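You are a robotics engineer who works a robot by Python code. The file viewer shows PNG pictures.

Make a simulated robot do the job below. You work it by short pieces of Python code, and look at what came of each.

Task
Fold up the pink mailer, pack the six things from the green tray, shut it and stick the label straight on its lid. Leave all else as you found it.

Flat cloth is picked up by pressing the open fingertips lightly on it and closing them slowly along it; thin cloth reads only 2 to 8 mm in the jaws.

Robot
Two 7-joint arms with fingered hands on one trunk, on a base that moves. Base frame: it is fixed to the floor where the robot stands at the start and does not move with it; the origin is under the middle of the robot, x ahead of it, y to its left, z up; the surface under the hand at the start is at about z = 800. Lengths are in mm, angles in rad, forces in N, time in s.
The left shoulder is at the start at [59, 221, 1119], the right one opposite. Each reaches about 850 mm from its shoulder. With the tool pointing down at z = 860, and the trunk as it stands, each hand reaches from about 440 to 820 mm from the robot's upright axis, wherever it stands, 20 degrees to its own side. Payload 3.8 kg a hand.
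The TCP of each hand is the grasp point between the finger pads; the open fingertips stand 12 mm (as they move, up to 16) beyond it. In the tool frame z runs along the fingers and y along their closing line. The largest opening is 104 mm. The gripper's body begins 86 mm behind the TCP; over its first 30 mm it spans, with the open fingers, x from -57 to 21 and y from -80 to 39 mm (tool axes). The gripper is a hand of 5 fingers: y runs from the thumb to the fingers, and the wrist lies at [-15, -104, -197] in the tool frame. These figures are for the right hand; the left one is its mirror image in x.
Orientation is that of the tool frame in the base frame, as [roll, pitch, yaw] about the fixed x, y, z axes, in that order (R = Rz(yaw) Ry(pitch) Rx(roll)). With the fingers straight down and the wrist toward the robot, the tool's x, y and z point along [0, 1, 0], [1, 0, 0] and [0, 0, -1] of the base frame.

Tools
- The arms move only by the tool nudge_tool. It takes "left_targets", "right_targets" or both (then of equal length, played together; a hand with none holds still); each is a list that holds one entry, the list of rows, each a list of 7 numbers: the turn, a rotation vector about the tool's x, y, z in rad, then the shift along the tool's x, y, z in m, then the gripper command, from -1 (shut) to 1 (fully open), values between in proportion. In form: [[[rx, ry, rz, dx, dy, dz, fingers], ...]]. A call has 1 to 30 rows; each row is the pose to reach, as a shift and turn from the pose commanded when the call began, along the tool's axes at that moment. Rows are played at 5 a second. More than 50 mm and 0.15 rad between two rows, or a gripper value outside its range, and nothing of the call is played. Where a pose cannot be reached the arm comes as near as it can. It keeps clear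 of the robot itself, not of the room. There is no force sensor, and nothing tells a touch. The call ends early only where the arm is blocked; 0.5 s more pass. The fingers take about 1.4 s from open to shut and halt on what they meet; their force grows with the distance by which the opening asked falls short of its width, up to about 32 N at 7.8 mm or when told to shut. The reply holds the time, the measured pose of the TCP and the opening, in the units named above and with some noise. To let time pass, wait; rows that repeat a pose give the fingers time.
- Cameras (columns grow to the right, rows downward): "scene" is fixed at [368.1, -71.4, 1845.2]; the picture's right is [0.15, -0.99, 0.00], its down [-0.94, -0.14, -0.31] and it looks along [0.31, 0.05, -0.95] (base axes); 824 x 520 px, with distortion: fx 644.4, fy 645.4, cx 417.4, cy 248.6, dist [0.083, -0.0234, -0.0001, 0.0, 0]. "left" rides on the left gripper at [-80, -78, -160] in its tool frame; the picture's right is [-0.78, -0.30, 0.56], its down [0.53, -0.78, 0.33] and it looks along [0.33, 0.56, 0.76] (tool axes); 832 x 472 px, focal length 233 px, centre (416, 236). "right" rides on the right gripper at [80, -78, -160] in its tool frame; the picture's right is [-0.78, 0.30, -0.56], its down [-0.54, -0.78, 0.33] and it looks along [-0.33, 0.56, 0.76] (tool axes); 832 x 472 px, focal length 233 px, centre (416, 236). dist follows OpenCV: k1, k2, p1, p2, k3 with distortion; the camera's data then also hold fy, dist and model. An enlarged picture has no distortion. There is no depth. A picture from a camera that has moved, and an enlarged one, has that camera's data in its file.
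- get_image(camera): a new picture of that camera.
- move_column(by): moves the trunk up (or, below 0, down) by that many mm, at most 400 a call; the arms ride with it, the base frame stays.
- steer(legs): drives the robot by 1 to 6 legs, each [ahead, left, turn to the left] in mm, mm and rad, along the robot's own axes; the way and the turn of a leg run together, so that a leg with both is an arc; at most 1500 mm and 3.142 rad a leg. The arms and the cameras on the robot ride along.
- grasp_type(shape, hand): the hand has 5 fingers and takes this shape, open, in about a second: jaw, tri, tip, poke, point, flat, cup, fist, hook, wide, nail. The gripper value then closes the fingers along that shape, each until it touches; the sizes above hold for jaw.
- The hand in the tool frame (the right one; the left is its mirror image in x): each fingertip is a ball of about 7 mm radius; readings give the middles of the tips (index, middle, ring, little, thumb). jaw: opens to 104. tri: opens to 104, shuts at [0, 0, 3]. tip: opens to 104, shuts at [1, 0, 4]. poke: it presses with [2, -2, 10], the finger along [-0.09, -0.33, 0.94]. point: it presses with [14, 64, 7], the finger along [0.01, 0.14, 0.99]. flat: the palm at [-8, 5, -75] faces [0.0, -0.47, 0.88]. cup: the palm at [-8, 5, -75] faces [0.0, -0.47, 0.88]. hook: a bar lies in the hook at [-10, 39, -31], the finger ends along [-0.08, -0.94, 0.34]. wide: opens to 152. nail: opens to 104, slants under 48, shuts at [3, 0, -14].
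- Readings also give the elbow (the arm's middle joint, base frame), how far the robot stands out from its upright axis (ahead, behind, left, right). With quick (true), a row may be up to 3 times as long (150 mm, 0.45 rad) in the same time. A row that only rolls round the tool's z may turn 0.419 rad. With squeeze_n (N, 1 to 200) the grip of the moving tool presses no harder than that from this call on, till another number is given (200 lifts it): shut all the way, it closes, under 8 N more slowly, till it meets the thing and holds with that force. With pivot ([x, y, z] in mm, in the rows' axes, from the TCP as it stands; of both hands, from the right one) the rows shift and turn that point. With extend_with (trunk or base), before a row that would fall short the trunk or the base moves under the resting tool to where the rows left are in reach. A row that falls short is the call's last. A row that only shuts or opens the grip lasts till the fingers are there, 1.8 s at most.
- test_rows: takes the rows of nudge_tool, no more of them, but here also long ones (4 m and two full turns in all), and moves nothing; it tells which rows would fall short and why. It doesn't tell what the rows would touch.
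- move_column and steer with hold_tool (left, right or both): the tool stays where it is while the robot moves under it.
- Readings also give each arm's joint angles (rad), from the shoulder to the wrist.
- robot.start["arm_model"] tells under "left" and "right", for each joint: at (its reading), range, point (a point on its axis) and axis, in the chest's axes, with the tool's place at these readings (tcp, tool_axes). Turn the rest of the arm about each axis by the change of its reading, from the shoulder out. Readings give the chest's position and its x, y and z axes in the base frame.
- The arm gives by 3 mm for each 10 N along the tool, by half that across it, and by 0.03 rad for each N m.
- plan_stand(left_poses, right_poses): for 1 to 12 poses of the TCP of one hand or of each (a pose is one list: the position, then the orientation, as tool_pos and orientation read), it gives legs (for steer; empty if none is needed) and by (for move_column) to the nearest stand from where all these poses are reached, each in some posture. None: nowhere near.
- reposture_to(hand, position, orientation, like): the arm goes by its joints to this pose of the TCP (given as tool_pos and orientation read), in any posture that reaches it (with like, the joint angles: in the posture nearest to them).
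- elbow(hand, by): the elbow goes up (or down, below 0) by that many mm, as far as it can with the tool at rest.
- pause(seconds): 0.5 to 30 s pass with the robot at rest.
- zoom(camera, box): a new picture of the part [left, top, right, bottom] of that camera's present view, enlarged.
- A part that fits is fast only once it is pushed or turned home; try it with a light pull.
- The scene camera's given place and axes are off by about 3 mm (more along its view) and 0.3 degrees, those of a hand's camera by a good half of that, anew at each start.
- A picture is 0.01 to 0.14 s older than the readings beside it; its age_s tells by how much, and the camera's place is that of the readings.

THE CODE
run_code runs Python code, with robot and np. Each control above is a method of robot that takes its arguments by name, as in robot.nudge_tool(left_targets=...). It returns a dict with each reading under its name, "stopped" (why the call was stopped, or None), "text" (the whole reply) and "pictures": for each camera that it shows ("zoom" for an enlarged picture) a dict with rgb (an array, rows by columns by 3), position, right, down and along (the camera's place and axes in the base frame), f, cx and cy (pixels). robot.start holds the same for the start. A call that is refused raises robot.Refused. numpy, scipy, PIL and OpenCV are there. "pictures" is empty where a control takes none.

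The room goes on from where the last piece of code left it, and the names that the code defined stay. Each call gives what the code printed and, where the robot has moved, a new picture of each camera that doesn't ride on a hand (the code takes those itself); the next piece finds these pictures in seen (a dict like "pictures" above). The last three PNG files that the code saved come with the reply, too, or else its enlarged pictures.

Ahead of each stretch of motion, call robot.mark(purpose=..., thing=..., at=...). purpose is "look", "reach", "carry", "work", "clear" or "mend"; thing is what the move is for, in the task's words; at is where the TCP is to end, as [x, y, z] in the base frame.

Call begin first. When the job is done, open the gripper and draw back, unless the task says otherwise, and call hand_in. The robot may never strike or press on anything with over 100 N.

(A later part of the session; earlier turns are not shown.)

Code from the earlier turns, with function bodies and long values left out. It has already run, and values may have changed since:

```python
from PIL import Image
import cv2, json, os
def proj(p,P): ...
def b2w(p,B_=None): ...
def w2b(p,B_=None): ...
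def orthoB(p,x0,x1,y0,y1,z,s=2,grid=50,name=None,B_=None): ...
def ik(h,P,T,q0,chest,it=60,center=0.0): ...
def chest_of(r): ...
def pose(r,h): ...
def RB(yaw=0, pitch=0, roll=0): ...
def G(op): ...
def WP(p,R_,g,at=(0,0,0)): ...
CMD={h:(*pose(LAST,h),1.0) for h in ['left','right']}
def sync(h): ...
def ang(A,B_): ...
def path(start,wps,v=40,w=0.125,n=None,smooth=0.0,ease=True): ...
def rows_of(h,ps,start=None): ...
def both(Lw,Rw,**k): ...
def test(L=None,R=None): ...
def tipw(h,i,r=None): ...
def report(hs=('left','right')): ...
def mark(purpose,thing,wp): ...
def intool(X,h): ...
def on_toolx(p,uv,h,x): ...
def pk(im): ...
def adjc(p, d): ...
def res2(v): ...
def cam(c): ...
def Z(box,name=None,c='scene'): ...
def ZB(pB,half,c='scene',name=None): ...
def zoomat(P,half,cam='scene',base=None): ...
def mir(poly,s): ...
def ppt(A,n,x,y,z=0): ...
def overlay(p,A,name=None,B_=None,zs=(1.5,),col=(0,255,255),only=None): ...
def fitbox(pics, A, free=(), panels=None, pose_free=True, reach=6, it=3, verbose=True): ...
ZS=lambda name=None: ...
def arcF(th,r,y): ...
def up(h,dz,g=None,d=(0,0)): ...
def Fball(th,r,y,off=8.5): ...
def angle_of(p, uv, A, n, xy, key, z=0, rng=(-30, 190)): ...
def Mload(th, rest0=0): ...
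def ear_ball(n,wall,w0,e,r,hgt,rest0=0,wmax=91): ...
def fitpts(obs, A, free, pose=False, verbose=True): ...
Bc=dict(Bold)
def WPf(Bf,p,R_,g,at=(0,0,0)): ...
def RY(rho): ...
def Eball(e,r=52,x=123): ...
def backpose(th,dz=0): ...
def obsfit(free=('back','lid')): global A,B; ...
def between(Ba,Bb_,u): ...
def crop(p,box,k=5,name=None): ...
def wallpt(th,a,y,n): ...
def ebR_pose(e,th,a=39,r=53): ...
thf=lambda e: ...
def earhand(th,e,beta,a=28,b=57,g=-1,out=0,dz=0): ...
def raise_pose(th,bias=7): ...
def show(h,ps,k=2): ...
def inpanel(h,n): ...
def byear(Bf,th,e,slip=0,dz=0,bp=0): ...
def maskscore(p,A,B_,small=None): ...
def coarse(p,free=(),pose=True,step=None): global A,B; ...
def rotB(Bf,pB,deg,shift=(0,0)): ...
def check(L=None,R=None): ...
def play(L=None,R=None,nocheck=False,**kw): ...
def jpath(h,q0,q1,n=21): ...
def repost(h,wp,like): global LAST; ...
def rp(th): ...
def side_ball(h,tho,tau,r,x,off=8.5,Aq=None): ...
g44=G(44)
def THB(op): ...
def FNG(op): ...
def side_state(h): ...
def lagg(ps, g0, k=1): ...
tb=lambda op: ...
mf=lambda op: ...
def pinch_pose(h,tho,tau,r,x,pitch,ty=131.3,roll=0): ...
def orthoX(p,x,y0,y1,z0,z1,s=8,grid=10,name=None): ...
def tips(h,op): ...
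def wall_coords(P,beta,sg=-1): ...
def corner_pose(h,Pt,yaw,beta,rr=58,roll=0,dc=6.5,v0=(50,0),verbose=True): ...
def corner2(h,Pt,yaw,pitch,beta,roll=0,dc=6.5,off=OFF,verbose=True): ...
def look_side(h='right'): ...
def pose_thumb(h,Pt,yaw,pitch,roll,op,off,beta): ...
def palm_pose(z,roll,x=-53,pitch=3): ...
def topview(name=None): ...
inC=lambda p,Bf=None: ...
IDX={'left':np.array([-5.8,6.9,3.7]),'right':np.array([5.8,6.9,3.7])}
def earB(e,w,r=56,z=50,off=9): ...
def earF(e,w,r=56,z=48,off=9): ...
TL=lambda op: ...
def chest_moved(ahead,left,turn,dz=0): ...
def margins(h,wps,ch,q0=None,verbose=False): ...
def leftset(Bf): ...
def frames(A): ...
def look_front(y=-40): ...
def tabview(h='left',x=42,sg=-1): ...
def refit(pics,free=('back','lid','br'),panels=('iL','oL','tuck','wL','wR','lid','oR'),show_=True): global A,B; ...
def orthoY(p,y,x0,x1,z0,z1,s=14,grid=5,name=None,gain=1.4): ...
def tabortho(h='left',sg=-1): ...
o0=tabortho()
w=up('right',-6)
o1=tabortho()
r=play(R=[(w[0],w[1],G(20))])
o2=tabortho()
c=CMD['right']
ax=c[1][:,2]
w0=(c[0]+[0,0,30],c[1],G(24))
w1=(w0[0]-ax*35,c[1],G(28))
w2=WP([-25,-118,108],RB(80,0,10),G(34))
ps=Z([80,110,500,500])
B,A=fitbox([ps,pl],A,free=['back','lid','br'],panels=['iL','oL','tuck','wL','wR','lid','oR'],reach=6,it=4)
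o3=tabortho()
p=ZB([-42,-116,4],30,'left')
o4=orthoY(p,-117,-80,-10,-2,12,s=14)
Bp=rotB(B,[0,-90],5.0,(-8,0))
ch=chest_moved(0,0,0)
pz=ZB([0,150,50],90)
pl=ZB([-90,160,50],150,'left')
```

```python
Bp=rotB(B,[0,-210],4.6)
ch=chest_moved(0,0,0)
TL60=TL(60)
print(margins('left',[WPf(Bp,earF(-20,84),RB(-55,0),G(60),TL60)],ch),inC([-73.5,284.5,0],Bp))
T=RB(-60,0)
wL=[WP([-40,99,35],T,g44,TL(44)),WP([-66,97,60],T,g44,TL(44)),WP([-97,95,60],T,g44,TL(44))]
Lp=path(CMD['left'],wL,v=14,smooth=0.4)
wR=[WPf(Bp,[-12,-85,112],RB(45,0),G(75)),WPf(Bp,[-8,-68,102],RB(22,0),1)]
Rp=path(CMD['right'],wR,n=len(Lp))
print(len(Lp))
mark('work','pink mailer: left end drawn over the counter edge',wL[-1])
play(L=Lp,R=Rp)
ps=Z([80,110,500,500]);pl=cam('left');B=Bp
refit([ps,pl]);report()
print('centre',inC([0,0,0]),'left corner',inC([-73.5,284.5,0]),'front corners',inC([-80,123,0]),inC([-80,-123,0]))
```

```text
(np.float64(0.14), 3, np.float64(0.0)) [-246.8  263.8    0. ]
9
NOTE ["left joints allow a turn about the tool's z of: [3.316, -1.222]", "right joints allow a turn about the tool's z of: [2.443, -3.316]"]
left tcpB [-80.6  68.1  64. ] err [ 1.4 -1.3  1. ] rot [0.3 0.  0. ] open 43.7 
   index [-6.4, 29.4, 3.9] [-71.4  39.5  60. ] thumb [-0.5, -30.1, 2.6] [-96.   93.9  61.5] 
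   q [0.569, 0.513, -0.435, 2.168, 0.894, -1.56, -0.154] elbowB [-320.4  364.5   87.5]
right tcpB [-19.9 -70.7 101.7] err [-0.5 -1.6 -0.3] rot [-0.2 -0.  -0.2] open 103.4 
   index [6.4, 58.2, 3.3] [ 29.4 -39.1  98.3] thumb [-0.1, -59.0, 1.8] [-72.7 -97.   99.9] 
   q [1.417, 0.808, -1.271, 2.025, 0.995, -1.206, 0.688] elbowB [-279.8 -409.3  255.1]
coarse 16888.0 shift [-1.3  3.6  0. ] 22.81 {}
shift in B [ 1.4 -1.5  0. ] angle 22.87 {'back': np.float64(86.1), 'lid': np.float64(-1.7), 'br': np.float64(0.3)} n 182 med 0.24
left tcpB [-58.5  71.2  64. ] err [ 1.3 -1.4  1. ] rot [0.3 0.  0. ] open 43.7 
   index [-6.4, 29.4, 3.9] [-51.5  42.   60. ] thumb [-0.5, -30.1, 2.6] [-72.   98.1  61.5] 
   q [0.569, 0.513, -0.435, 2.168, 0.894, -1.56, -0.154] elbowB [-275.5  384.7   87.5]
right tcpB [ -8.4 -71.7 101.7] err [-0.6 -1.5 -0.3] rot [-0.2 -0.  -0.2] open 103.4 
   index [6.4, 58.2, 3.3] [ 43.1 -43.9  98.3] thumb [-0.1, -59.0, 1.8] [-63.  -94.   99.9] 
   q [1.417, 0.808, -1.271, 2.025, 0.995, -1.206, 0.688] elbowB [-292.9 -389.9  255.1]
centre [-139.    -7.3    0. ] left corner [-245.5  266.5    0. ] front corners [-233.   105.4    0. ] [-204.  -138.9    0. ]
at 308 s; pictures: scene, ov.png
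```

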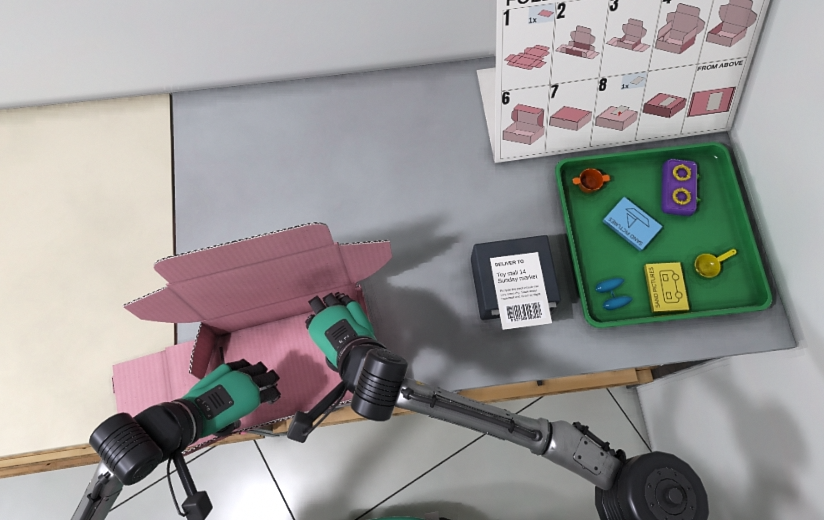

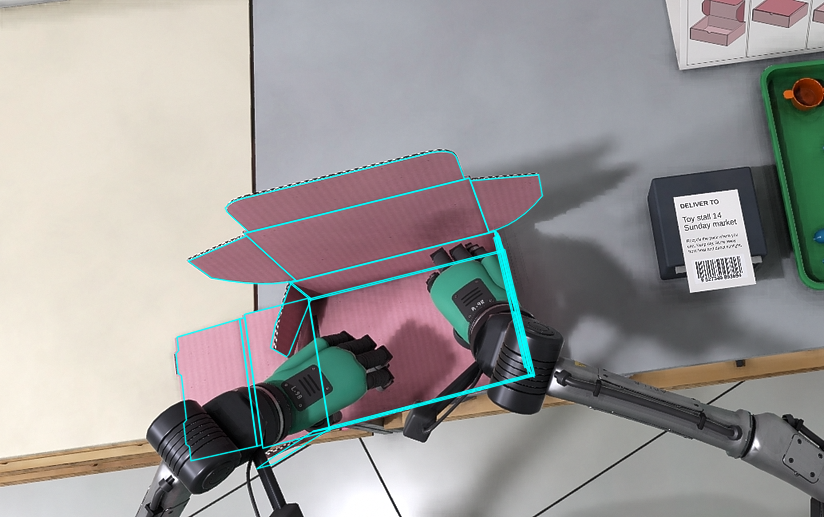

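```python
wR=[WP([-8,-66,80],RB(20,0),1),WP([-8,-66,18],RB(20,0),1),WP([-8,-66,2.5],RB(20,0),1)]
wL=[WP([-66,102,98],RB(-58,0),G(55),TL(55)),WP([-108,160,100],RB(-55,0),G(70),TL(70)),WP(earF(-19,84.5,z=51,off=11),RB(-55,0),G(70),TL(70))]
Lp,Rp=both(wL,wR,v=22,smooth=0.5);print(len(Lp))
mark('reach','pink mailer: front left ear',wL[-1])
play(L=Lp,R=Rp)
sw=[(-5,86,-55,70),(20,89,-57,66),(45,89,-61,60),(70,87,-65,54),(95,84.5,-68,48),(118,84.5,-70,44),(140,84.5,-70,44)]
wL=[WP(earF(e,w,z=51,off=8.5),RB(yw,0),G(op),TL(op)) for e,w,yw,op in sw]
Lp=path(CMD['left'],wL,v=16,smooth=0.4);print(len(Lp))
mark('work','pink mailer: front left ear',wL[-1])
play(L=Lp);report(['right'])
ps=Z([80,110,500,500]);pl=cam('left');A['efL']=140
B,A=fitbox([ps,pl],A,free=['back','lid'],panels=['iL','oL','tuck','wL','wR','lid','oR'],reach=6,it=4)
overlay(ps,A,'ov.png')
pz=ZB([-60,95,60],130,'left');overlay(pz,A,'l.png',only=['efL','front'])
```

```text
9
NOTE ["left joints allow a turn about the tool's z of: [3.491, -1.222]", "right joints allow a turn about the tool's z of: [2.443, -3.316]"]
left tcpB [-87.3 134.3  55. ] err [ 0.7 -1.   2.5] rot [0.5 0.2 0.1] open 70.0 
   index [-5.5, 42.8, 4.1] [-67.2  96.1  50.5] thumb [0.1, -42.9, 2.9] [-111.9  169.4   52.5] 
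   q [0.307, 0.658, -0.23, 2.358, 0.883, -1.517, -0.072] elbowB [-333.3  432.2   88.8]
right tcpB [ -6.5 -66.5  12.5] err [ 1.5 -0.5 10. ] rot [ 0.1 -2.2 -0.5] open 102.9 
   index [6.4, 58.2, 3.3] [ 46.3 -41.1  11.3] thumb [0.1, -60.1, 0.6] [-63.1 -86.5   9.6] 
   q [1.265, 0.784, -1.374, 1.976, 0.728, -1.059, 0.803] elbowB [-300.3 -382.4  217.2]
11
NOTE ["left joints allow a turn about the tool's z of: [2.967, -1.745]"]
left tcpB [-29.5  56.3  60.2] err [2.  0.7 0.9] rot [0.5 0.1 0.2] open 43.5 
   index [-6.4, 29.5, 3.5] [-25.4  26.4  56.4] thumb [-0.5, -30.6, 2.4] [-40.5  84.8  58.1] 
   q [0.668, 0.456, -0.475, 1.993, 0.944, -1.546, -0.295] elbowB [-250.1  361.9   97.3]
right tcpB [ -7.8 -66.5  11.8] err [ 0.2 -0.5  9.3] rot [-0.  -1.5 -0.6] open 95.8 
   index [6.4, 58.2, 3.3] [ 45.  -41.1   9.9] thumb [0.3, -58.9, 0.7] [-63.4 -85.8   9.6] 
   q [1.264, 0.778, -1.377, 1.965, 0.737, -1.059, 0.798] elbowB [-299.6 -378.9  221.9]
shift in B [2.  0.7 0. ] angle 22.46 {'back': np.float64(86.2), 'lid': np.float64(-1.8)} n 186 med 0.29
at 317 s; pictures: scene, ov.png, l.png
```

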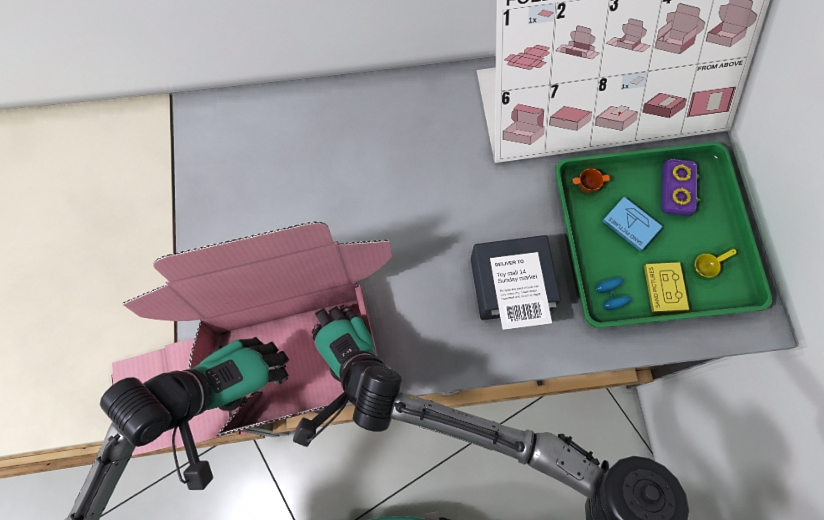

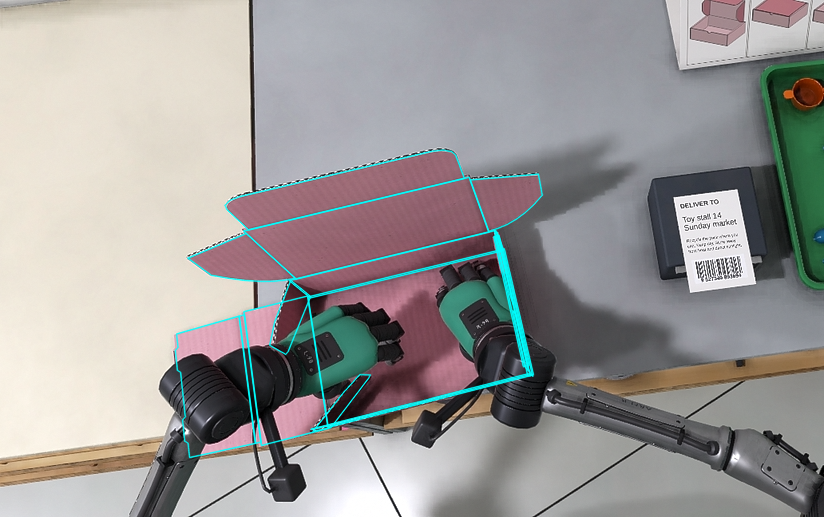

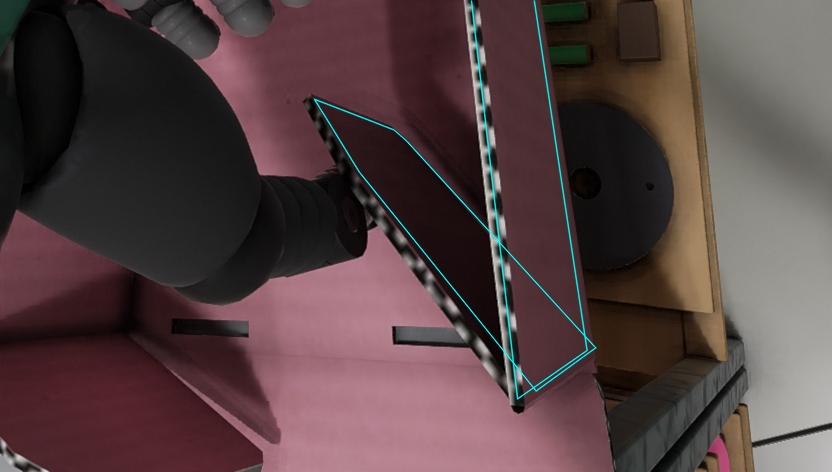

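```python
w0=WP(earF(145,84.5,z=51,off=8),RB(-70,0),g44,TL(44))
mark('work','pink mailer: front left ear',w0)
play(L=path(CMD['left'],[w0],n=2),quiet=True)
w1=WP(earF(120,84.5,z=62,off=9),RB(-66,2),G(36),TL(36));w2=WP([-18,118,100],RB(-55,10),G(20),TL(20))
w3=WP(earB(50,86,z=95,off=11),RB(-24,25),-1,IDX['left']);w4=WP(earB(53,86,z=52,off=11),RB(-22,25),-1,IDX['left'])
Lp=path(CMD['left'],[w1,w2,w3,w4],v=24,smooth=0.5);print(len(Lp));show('left',Lp,3)
mark('reach','pink mailer: back left ear',w4)
play(L=Lp)
wB=[WP(earB(e,w,z=52),RB(yw,25),-1,IDX['left']) for e,w,yw in [(75,87,-22),(100,86,-24),(120,85.5,-27),(138,85.5,-29)]]
mark('work','pink mailer: back left ear',wB[-1])
play(L=path(CMD['left'],wB,v=16,smooth=0.4));report(['right'])
ps=Z([80,110,500,500]);pl=cam('left');A['efL']=77;A['ebL']=138
B,A=fitbox([ps,pl],A,free=['back','lid'],panels=['iL','oL','tuck','wL','wR','lid','oR'],reach=6,it=4)
overlay(ps,A,'ov.png')
pz=ZB([30,100,60],50);overlay(pz,A,'z.png',only=['efL','ebL'])
pz=ZB([10,100,60],110,'left');overlay(pz,A,'l.png',only=['efL','ebL'])
```

```text
NOTE ["left joints allow a turn about the tool's z of: [2.967, -1.745]"]
12
[-32.4  57.4  61.9] wrist [-56.3 161.7 258.4] elb [-259.6  363.2   95.6] cam [-135.4  102.9  221.3] [0.66, 0.46, -0.46, 2.0, 0.95, -1.53, -0.3] 0.1
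[ -9.2 101.4 100.2] wrist [-71.8 221.4 278.3] elb [-284.5  391.1   92.9] cam [-132.8  141.9  245.7] [0.54, 0.54, -0.26, 2.12, 0.95, -1.44, -0.18] 0.0
[ 21.2 142.3 102.3] wrist [-98.1 251.  257.2] elb [-328.9  401.7   77. ] cam [-127.2  154.   228.4] [0.35, 0.54, -0.12, 2.22, 0.72, -1.25, -0.02] 0.0
[ 43.  172.6  82.9] wrist [-114.6  256.6  217.5] elb [-371.   387.7   57.8] cam [-115.6  153.7  195. ] [0.19, 0.46, -0.06, 2.24, 0.44, -1.08, 0.11] 0.0
[ 39.8 171.6  56.5] wrist [-119.7  252.2  191.1] elb [-388.5  382.8   52.7] cam [-118.4  149.2  168.5] [0.13, 0.43, -0.08, 2.23, 0.38, -1.01, 0.12] 0.1
NOTE ["left joints allow a turn about the tool's z of: [3.84, -1.047]"]
left tcpB [ 40.4 171.7  57.6] err [0.6 0.1 1.1] rot [ 0.1  0.2 -0.3] open 0.2 
   index [-7.3, 6.2, 3.6] [ 44.3 162.3  56.9] thumb [0.5, 2.5, 0.8] [ 43.  171.2  57.9] 
   q [0.133, 0.433, -0.077, 2.224, 0.382, -1.016, 0.11] elbowB [-386.4  380.7   54.3]
NOTE ["left joints allow a turn about the tool's z of: [3.84, -0.873]"]
left tcpB [35.6 94.6 57.1] err [ 0.3  0.6 -0.1] rot [ 0.3 -0.1  0.1] open 0.2 
   index [-7.3, 6.2, 3.6] [38.3 84.8 56.4] thumb [0.5, 2.5, 0.8] [38.1 93.8 57.4] 
   q [0.244, 0.353, -0.258, 2.176, 0.309, -1.042, 0.103] elbowB [-359.7  350.9   44.3]
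right tcpB [ -7.8 -67.3  13.3] err [ 1.7 -0.5 10.8] rot [ 0.1 -1.6 -0.6] open 93.4 
   index [6.4, 58.2, 3.3] [ 44.8 -41.5  11.6] thumb [0.0, -58.1, 0.8] [-62.4 -87.   10.9] 
   q [1.265, 0.777, -1.375, 1.962, 0.738, -1.061, 0.798] elbowB [-297.8 -382.9  218.9]
shift in B [ 1.3 -0.1  0. ] angle 22.55 {'back': np.float64(87.2), 'lid': np.float64(-2.8)} n 200 med 0.56
at 327 s; pictures: scene, ov.png, z.png, l.png
```

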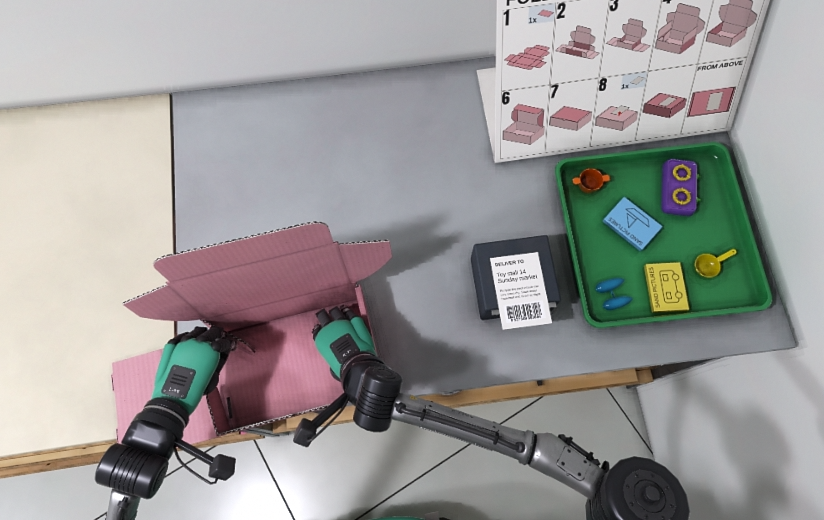

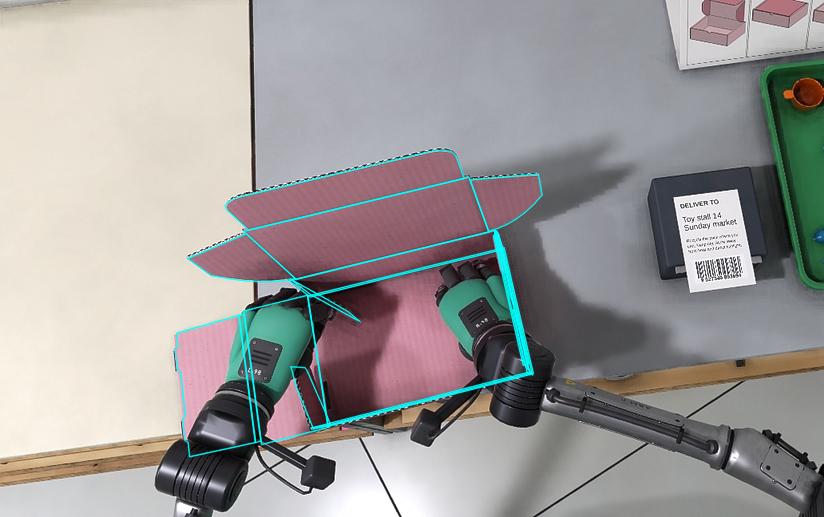

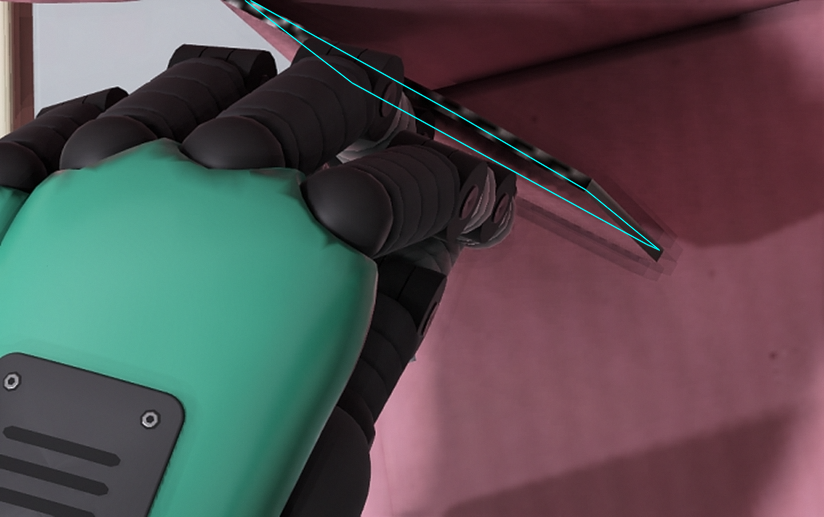

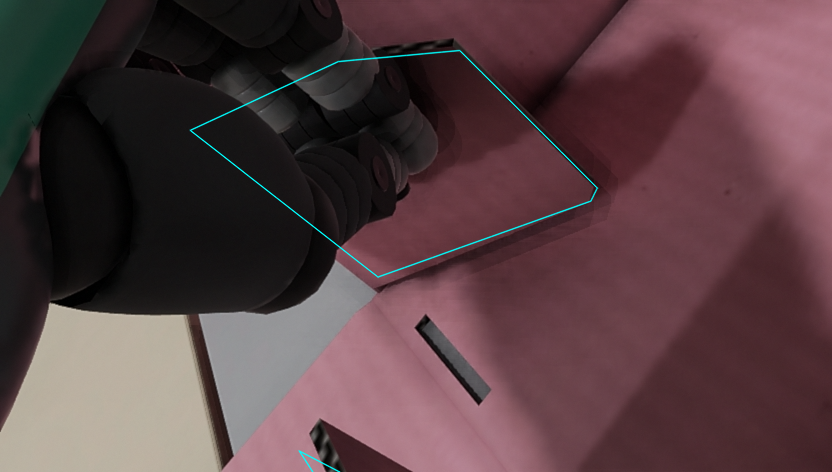

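```python
w0=WP(earB(144.5,85.5,z=52,off=8.5),RB(-30,25),-1,IDX['left'])
mark('work','pink mailer: back left ear',w0)
play(L=path(CMD['left'],[w0],n=2),quiet=True)
w1=WP(earB(118,86,z=66,off=10),RB(-30,23),-1,IDX['left']);w2=WP([8,150,108],RB(-42,16),G(14))
w3=WP([-45,240,85],RB(-72,15),g44);T=RB(-80,31);w4=WP([-62,301,14],T,g44,TL(44))
Lp=path(CMD['left'],[w1,w2,w3,w4],v=32,smooth=0.7);print(len(Lp));show('left',Lp,3)
mark('reach','pink mailer: left side panel',w4)
play(L=Lp);report(['right'])
ps=Z([80,110,500,500]);pl=cam('left');A['efL']=79;A['ebL']=77
B,A=fitbox([ps],A,free=['back','lid'],panels=['iL','oL','tuck','wL','wR','lid','oR'],reach=6,it=4)
overlay(ps,A,'ov.png')
pz=ZB([0,130,60],55);overlay(pz,A,'z.png',only=['efL','ebL'])
pz=ZB([-55,280,0],110,'left');im=overlay(pz,A,only=['iL'],zs=(-1.25,))
E=b2w([[-215.5,200,0],[-215.5,330,0]],Bc);uv=proj(pz,E);cv2.line(im,tuple(uv[0].astype(int)),tuple(uv[1].astype(int)),(255,255,0),1);Image.fromarray(im).save('l.png')
print(w2b(E))
```

```text
NOTE ["left joints allow a turn about the tool's z of: [3.84, -0.873]"]
12
[36.3 95.7 61.5] wrist [-109.4  196.8  198. ] elb [-355.9  355.7   48.1] cam [-122.5   95.   175. ] [0.26, 0.37, -0.25, 2.17, 0.35, -1.06, 0.09] 0.2
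[  6.6 151.5 101.5] wrist [-97.9 266.7 262.4] elb [-331.5  413.4   82.6] cam [-135.3  172.5  233.8] [0.34, 0.58, -0.08, 2.22, 0.85, -1.29, -0.09] 0.0
[-27.5 210.3  92.5] wrist [-86.  352.5 255.1] elb [-359.8  454.2  103.1] cam [-153.3  276.8  226.1] [0.21, 0.71, 0.15, 2.13, 1.36, -1.34, -0.56] 0.0
[-52.  260.8  55.3] wrist [-78.  435.1 193.3] elb [-391.8  452.5   94.9] cam [-161.1  374.6  170.4] [0.07, 0.67, 0.32, 1.92, 1.7, -1.47, -1.07] 0.1
[-57.7 277.5  31.9] wrist [-76.2 468.3 147.2] elb [-398.7  442.5   86.1] cam [-162.4  410.6  128.8] [0.05, 0.62, 0.35, 1.78, 1.81, -1.53, -1.28] 0.0
NOTE ["left joints allow a turn about the tool's z of: [2.094, -2.618]"]
left tcpB [-55.7 276.7  34.3] err [ 2.  -0.8  2.4] rot [ 0.3 -0.5 -0. ] open 43.3 
   index [-5.8, 28.2, 3.9] [-56.9 249.9  45.3] thumb [-0.2, -30.3, 3.4] [-59.9 300.6  15.9] 
   q [0.072, 0.592, 0.367, 1.787, 1.778, -1.559, -1.265] elbowB [-395.6  435.1   80.8]
right tcpB [ -9.4 -66.9  13.3] err [ 1.5 -0.2 10.8] rot [ 0.1 -1.6 -0.5] open 93.0 
   index [6.4, 58.2, 3.3] [ 43.2 -41.1  11.5] thumb [0.0, -58.1, 0.8] [-64.  -86.6  11. ] 
   q [1.267, 0.777, -1.375, 1.962, 0.74, -1.059, 0.794] elbowB [-298.2 -381.3  221.5]
shift in B [-1.3 -0.1  0. ] angle 22.45 {'back': np.float64(86.3), 'lid': np.float64(-2.0)} n 148 med 0.17
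[[-55.1 214.    0. ]
 [-40.8 343.2   0. ]]
at 334 s; pictures: scene, ov.png, z.png, l.png
```

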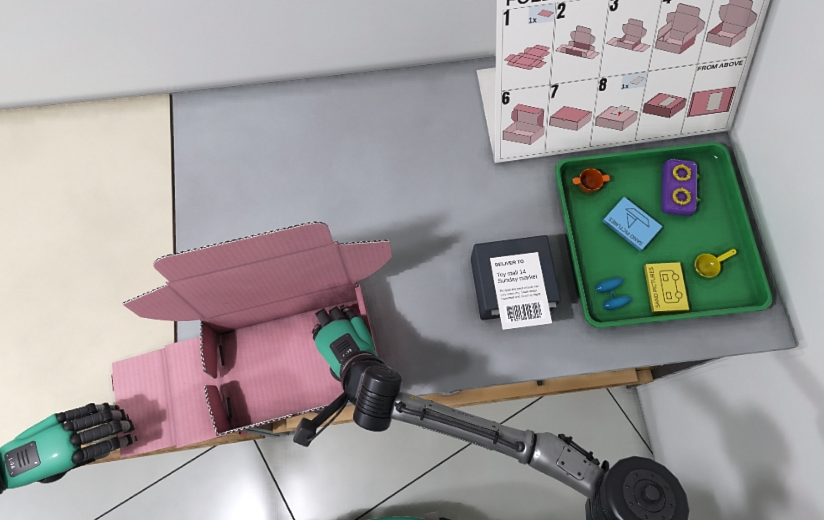

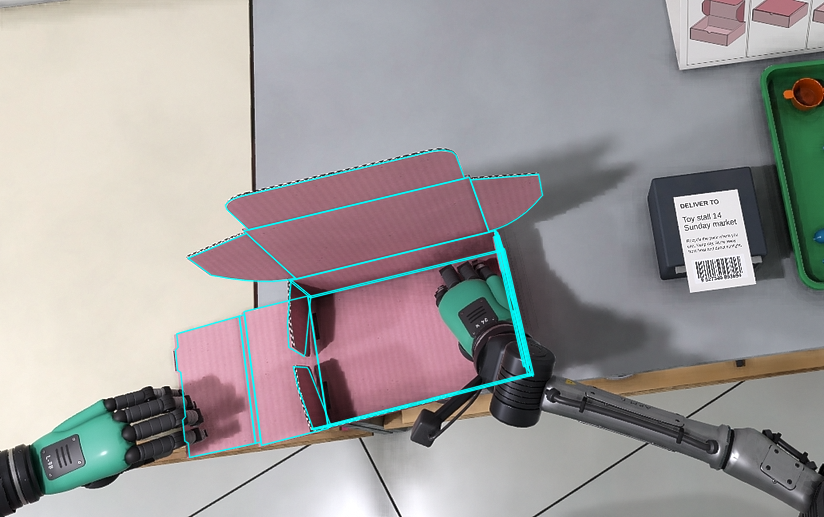

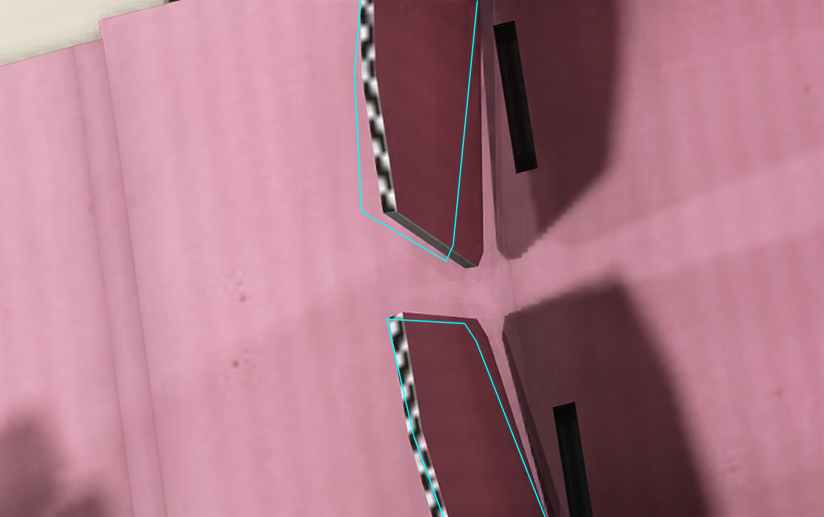

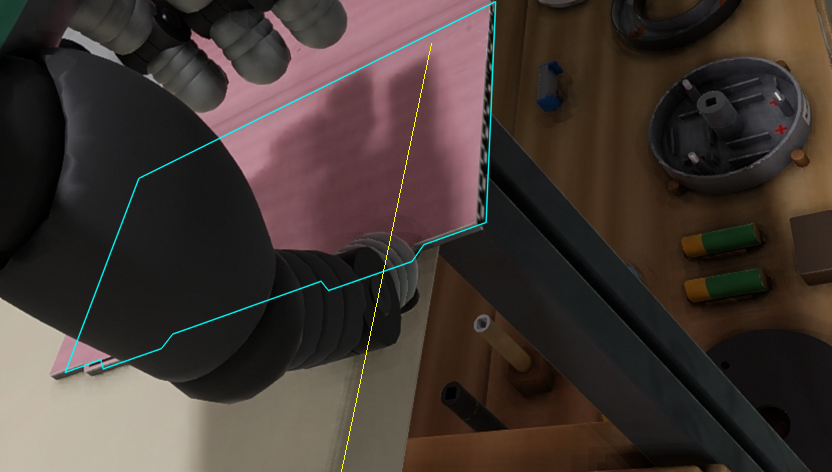

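```python
A['efL']=81;A['ebL']=81
pz=ZB([-50,300,0],70);im=orthoB(pz,-110,0,200,420,0,s=4,grid=20,name='o.png')
pz=ZB([-55,300,-5],70,'left');im=orthoB(pz,-90,-20,260,340,0,s=8,grid=10,name='o2.png')
```

```text
at 337 s; pictures: o.png, o2.png
```

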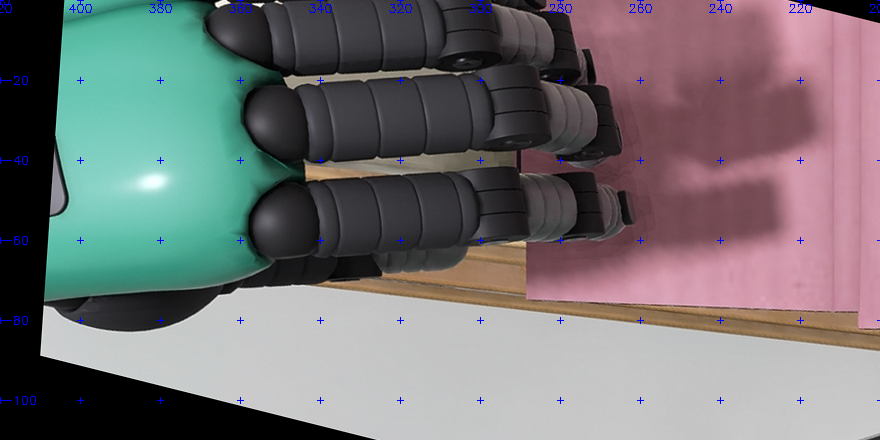

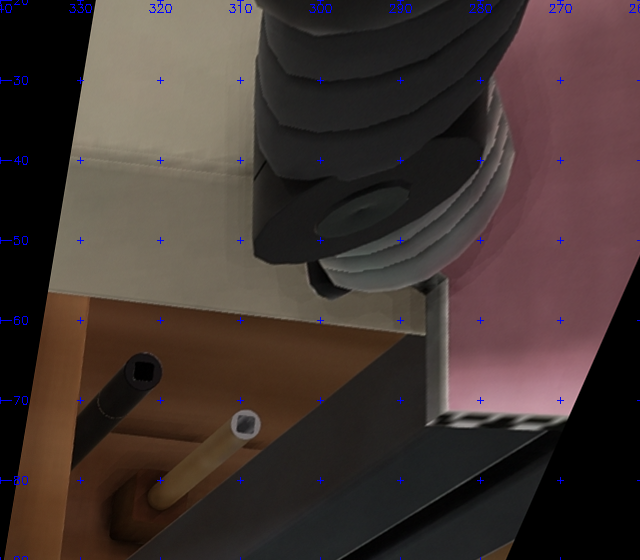

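```python
T=RB(-80,31);cmp_=np.array([-2,0.5,-2.])
wL=[WP(np.array(p)+cmp_,T,g44,TL(44)) for p in ([-61,297,-11],[-61,290,-14],[-61,274,-12],[-59,269,10],[-54,263,24])]
seq=[(18,28,49,31,80,44),(33,43,47,29,82,44)]
wL2=[WP(side_ball('left',a,b,r,-54)+cmp_*0.5,RB(-yw,pt),G(op),TL(op)) for a,b,r,pt,yw,op in seq]
Lp=path(CMD['left'],wL+wL2,v=15,smooth=0.5);print(len(Lp))
mark('work','pink mailer: left side panel',wL2[-1])
play(L=Lp);report(['right'])
A.update(oL=50,sL=8,iL=8)
ps=Z([80,110,500,500]);pl=cam('left')
B,A=fitbox([ps],A,free=['back','lid'],panels=['tuck','wL','wR','lid','oR'],reach=6,it=4)
overlay(ps,A,'ov.png')
pz=ZB([-40,170,50],170,'left');overlay(pz,A,'l.png',only=['iL','oL','efL'])
```

```text
14
NOTE ["left joints allow a turn about the tool's z of: [2.443, -3.316]"]
left tcpB [-49.8 188.9 110. ] err [1.5 0.5 1. ] rot [0.5 0.1 0.1] open 43.3 
   index [-5.8, 28.2, 3.9] [-51.8 161.8 120. ] thumb [-0.2, -30.3, 3.4] [-53.6 213.7  92.5] 
   q [0.253, 0.609, 0.183, 2.002, 1.691, -1.478, -0.923] elbowB [-350.6  430.7   87.7]
right tcpB [ -8.  -67.2  13.3] err [ 1.5 -0.6 10.8] rot [-0.  -1.6 -0.2] open 92.9 
   index [6.4, 58.2, 3.3] [ 44.5 -41.1  11.4] thumb [1.2, -57.5, 1.1] [-62.3 -86.   10.7] 
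   q [1.267, 0.778, -1.375, 1.962, 0.744, -1.058, 0.789] elbowB [-298.8 -383.2  222.1]
shift in B [5. 0. 0.] angle 22.44 {'back': np.float64(89.9), 'lid': np.float64(-5.6)} n 123 med 0.23
at 343 s; pictures: scene, ov.png, l.png
```

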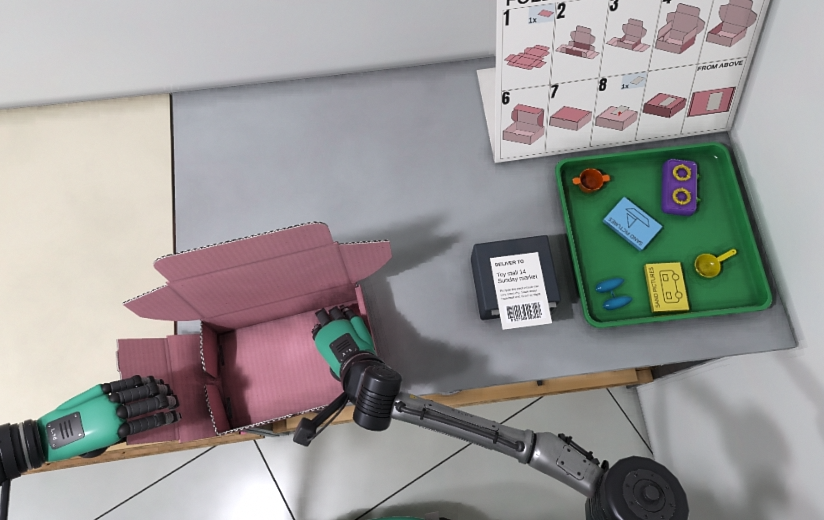

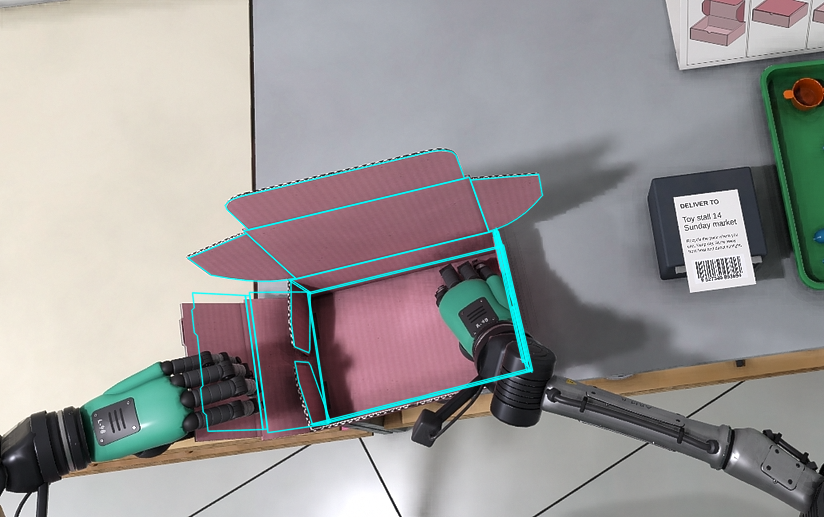

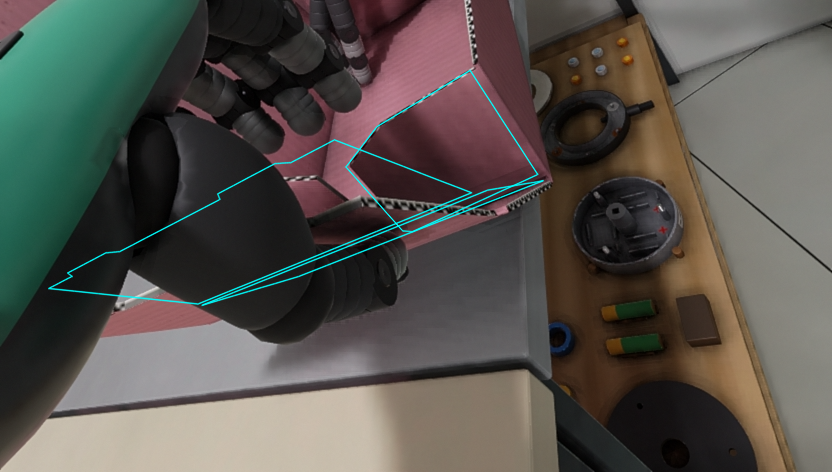

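```python
B=rotB(B,[0,0],0,(-5,0));A.update(back=86.3,lid=-2)
A=fitpts([(pz,np.array([362,201]),'iL',(-73.5,284.5)),(pz,np.array([497,212]),'iL',(-76.5,208.2)),(ps,np.array([183,303]),'iL',(73.5,284.5))],{**A,'iL':6},['oL','sL'])
side_state('left')
seq=[(60,16,42,24,84,46),(74,22,39,20,86,52),(85,34,37,16,88,58),(88,52,35,12,90,62)]
wL=[WP(side_ball('left',a,b,r,-52)+cmp_*0.5,RB(-yw,pt),G(op),TL(op)) for a,b,r,pt,yw,op in seq]
print([side_ball('left',a,b,r,-52).round(0) for a,b,r,pt,yw,op in seq])
Lp=path(CMD['left'],wL,v=16,smooth=0.6)
mark('work','pink mailer: left side panel',wL[-1])
play(L=Lp);report(['right'])
A.update(oL=89,sL=22,iL=22,ebL=90,efL=90)
ps=Z([80,110,500,500]);pl=cam('left')
overlay(ps,A,'ov.png')
pz=ZB([-30,110,70],170,'left');overlay(pz,A,'l.png',only=['iL','oL','efL'])
```

```text
{'oL': 44.4, 'sL': 8.7} shift [0. 0. 0.] 22.44 res [ 1.4 -0.6 -1.   0.5 -0.8 -0.9]
outer 44.4 tau 14.7 (x,r,off) {'thumb': (np.float64(-53.6), np.float64(42.4), np.float64(9.5)), 'index': (np.float64(-51.8), np.float64(39.0), np.float64(-49.2)), 'middle': (np.float64(-35.2), np.float64(39.8), np.float64(-48.3)), 'ring': (np.float64(-18.2), np.float64(44.8), np.float64(-46.8))}
[array([-52., 183., 114.]), array([-52., 150., 123.]), array([-52., 118., 122.]), array([-52., 102., 115.])]
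NOTE ["left joints allow a turn about the tool's z of: [2.793, -1.745]"]
left tcpB [-51.3  66.3 127.7] err [1.5 1.2 2.9] rot [ 0.6 -0.1  0.3] open 65.1 
   index [-6.0, 38.6, 3.3] [-57.1  27.7 132.1] thumb [-0.2, -42.8, 3.0] [-51.7 107.6 116.3] 
   q [0.731, 0.545, -0.365, 1.983, 1.401, -1.545, -0.597] elbowB [-245.   386.7  117.5]
right tcpB [ -7.8 -66.9  13.5] err [ 1.7 -0.3 11. ] rot [ 0.  -1.6 -0.5] open 93.6 
   index [6.4, 58.2, 3.3] [ 44.8 -41.   11.6] thumb [0.7, -56.5, 1.1] [-61.1 -85.5  10.9] 
   q [1.267, 0.777, -1.375, 1.962, 0.74, -1.061, 0.796] elbowB [-297.3 -380.9  220.2]
at 347 s; pictures: scene, ov.png, l.png
```

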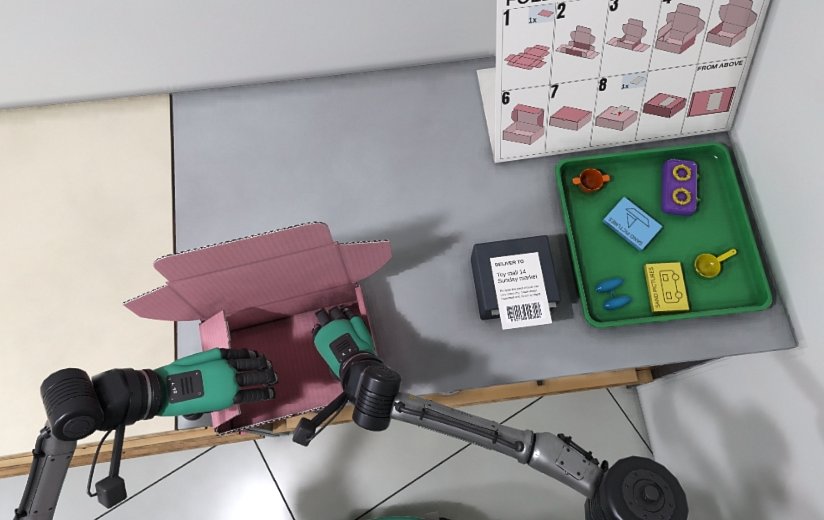

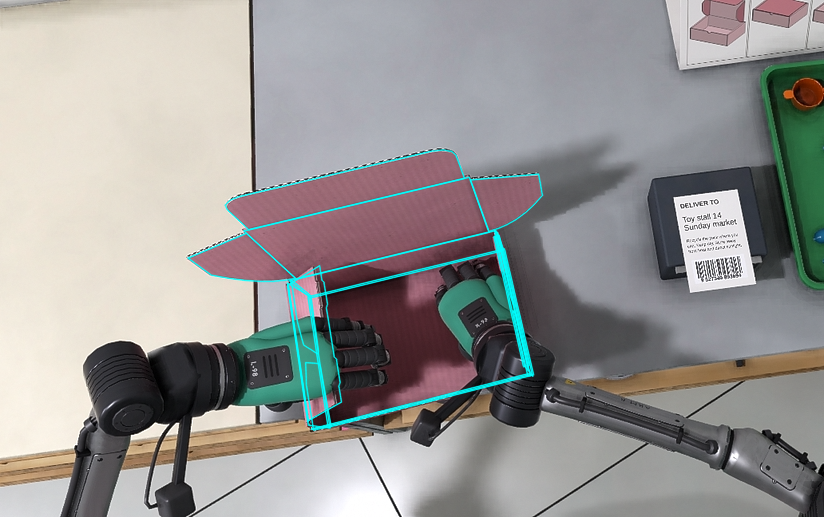

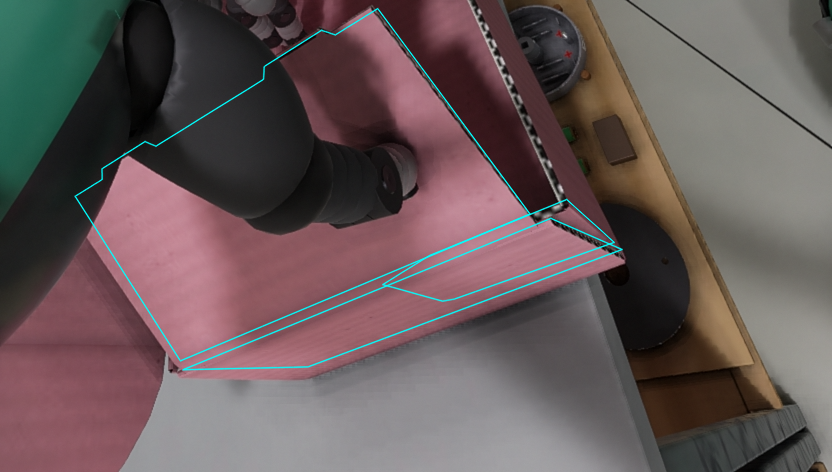

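```python
wL=[WP([-53,103,109],RB(-90,10),G(62),TL(62)),WP([-53,101,101],RB(-90,8),G(60),TL(60)),WP([-53,101,90],RB(-90,7),G(56),TL(56))]
Lp=path(CMD['left'],wL,v=9,smooth=0.4)
mark('work','pink mailer: left inner wall',wL[-1])
play(L=Lp);report(['right'])
A.update(oL=86,sL=46,iL=46)
ps=Z([80,110,500,500]);pl=cam('left')
overlay(ps,A,'ov.png')
pz=ZB([-30,95,70],170,'left');overlay(pz,A,'l.png',only=['iL','oL','efL'],zs=(-1.25,))
side_state('left')
```

```text
NOTE ["left joints allow a turn about the tool's z of: [2.793, -1.745]"]
left tcpB [-51.8  65.5 100.1] err [ 1.  -0.4  2.8] rot [0.5 0.  0. ] open 57.1 
   index [-6.1, 34.9, 4.1] [-57.9  30.4 100. ] thumb [0.1, -35.9, 3.0] [-51.7 100.8  93.1] 
   q [0.738, 0.546, -0.433, 1.969, 1.335, -1.553, -0.593] elbowB [-242.   384.6  118.8]
right tcpB [ -6.4 -67.4  13.6] err [ 3.1 -0.8 11.1] rot [ 0.1 -1.7 -0.5] open 93.2 
   index [6.4, 58.2, 3.3] [ 46.2 -41.5  11.9] thumb [0.7, -56.5, 1.1] [-59.7 -86.   10.9] 
   q [1.265, 0.778, -1.375, 1.963, 0.737, -1.059, 0.796] elbowB [-297.8 -382.2  221.2]
outer 86 tau 92 (x,r,off) {'thumb': (np.float64(-51.7), np.float64(24.5), np.float64(7.5)), 'index': (np.float64(-57.9), np.float64(95.2), np.float64(11.6)), 'middle': (np.float64(-40.9), np.float64(95.1), np.float64(11.6)), 'ring': (np.float64(-24.3), np.float64(96.3), np.float64(15.5))}
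at 350 s; pictures: scene, ov.png, l.png
```

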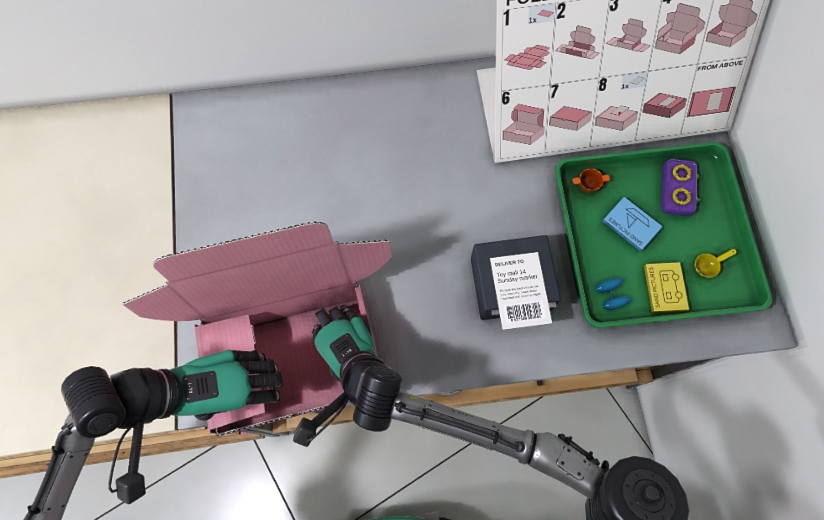

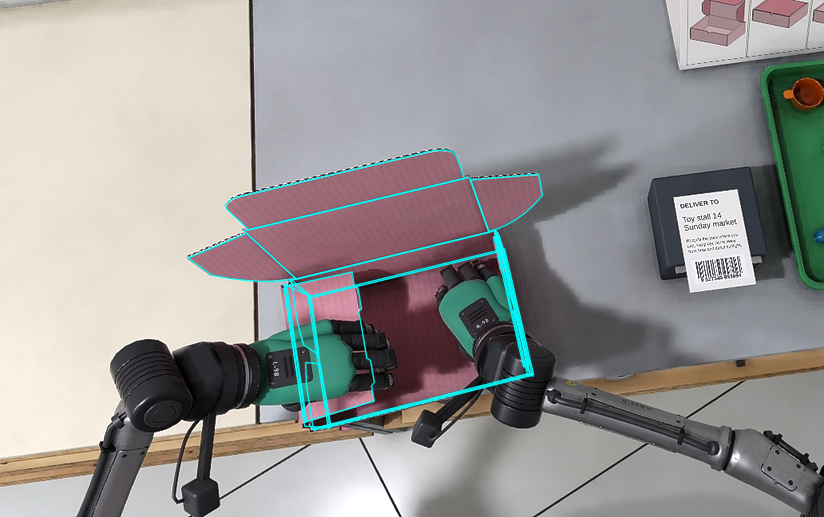

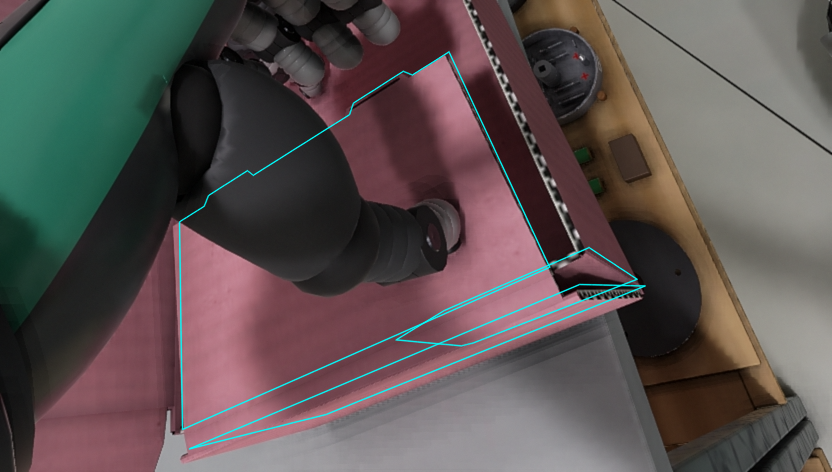

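```python
Pt=[-53,101,90]
wa=[WP(Pt,RB(-90,12),G(44),TL(44)),WP(Pt,RB(-90,12),G(17),TL(17)),WP(Pt,RB(-90,1),G(17),TL(17))]
mfl=lambda op:np.array([11,op/2+7,4.0])
M0=w2b(wa[-1][0]+wa[-1][1]@mfl(17))+[0,0,-1.5];print(M0)
wb=[WP(M0,RB(-90,-5),G(22),mfl(22)),WP(M0,RB(-90,-5),G(45),mfl(45)),WP(M0,RB(-90,-2),G(66),mfl(66)),WP(M0,RB(-90,14),G(66),mfl(66))]
Lp=lagg(path(CMD['left'],wa+wb,v=6.5,w=0.1),CMD['left'][2]);print(len(Lp))
mark('work','pink mailer: left inner wall',wb[-1])
play(L=Lp);report(['right'])
A.update(oL=85,sL=49,iL=49)
ps=Z([80,110,500,500]);pl=cam('left')
overlay(ps,A,'ov.png')
pz=ZB([-30,105,70],170,'left');overlay(pz,A,'l.png',only=['iL','oL','efL'],zs=(-1.25,))
side_state('left')
```

```text
[-41.8  69.3  88.1]
15
NOTE ["left joints allow a turn about the tool's z of: [2.618, -1.92]"]
left tcpB [-51.2 110.   83.9] err [1.6 1.  1.6] rot [-0.  -0.1 -0. ] open 67.5 
   index [-7.0, 40.5, 4.5] [-58.2  69.7  89.3] thumb [0.0, -40.8, 3.1] [-51.1 148.9  71. ] 
   q [0.541, 0.634, -0.251, 1.976, 1.482, -1.482, -0.782] elbowB [-284.   418.3  106.5]
right tcpB [ -7.3 -66.9  12.4] err [ 2.2 -0.3  9.9] rot [ 0.1 -1.3 -0.5] open 92.7 
   index [6.4, 58.2, 3.3] [ 45.3 -41.   10.3] thumb [0.7, -56.5, 1.1] [-60.6 -85.5  10.1] 
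   q [1.267, 0.773, -1.375, 1.96, 0.744, -1.063, 0.794] elbowB [-299.6 -381.8  221.3]
outer 85 tau 98 (x,r,off) {'thumb': (np.float64(-51.1), np.float64(-22.1), np.float64(-14.3)), 'index': (np.float64(-58.2), np.float64(56.2), np.float64(7.7)), 'middle': (np.float64(-40.4), np.float64(58.0), np.float64(8.8)), 'ring': (np.float64(-23.7), np.float64(54.9), np.float64(10.3))}
at 355 s; pictures: scene, ov.png, l.png
```

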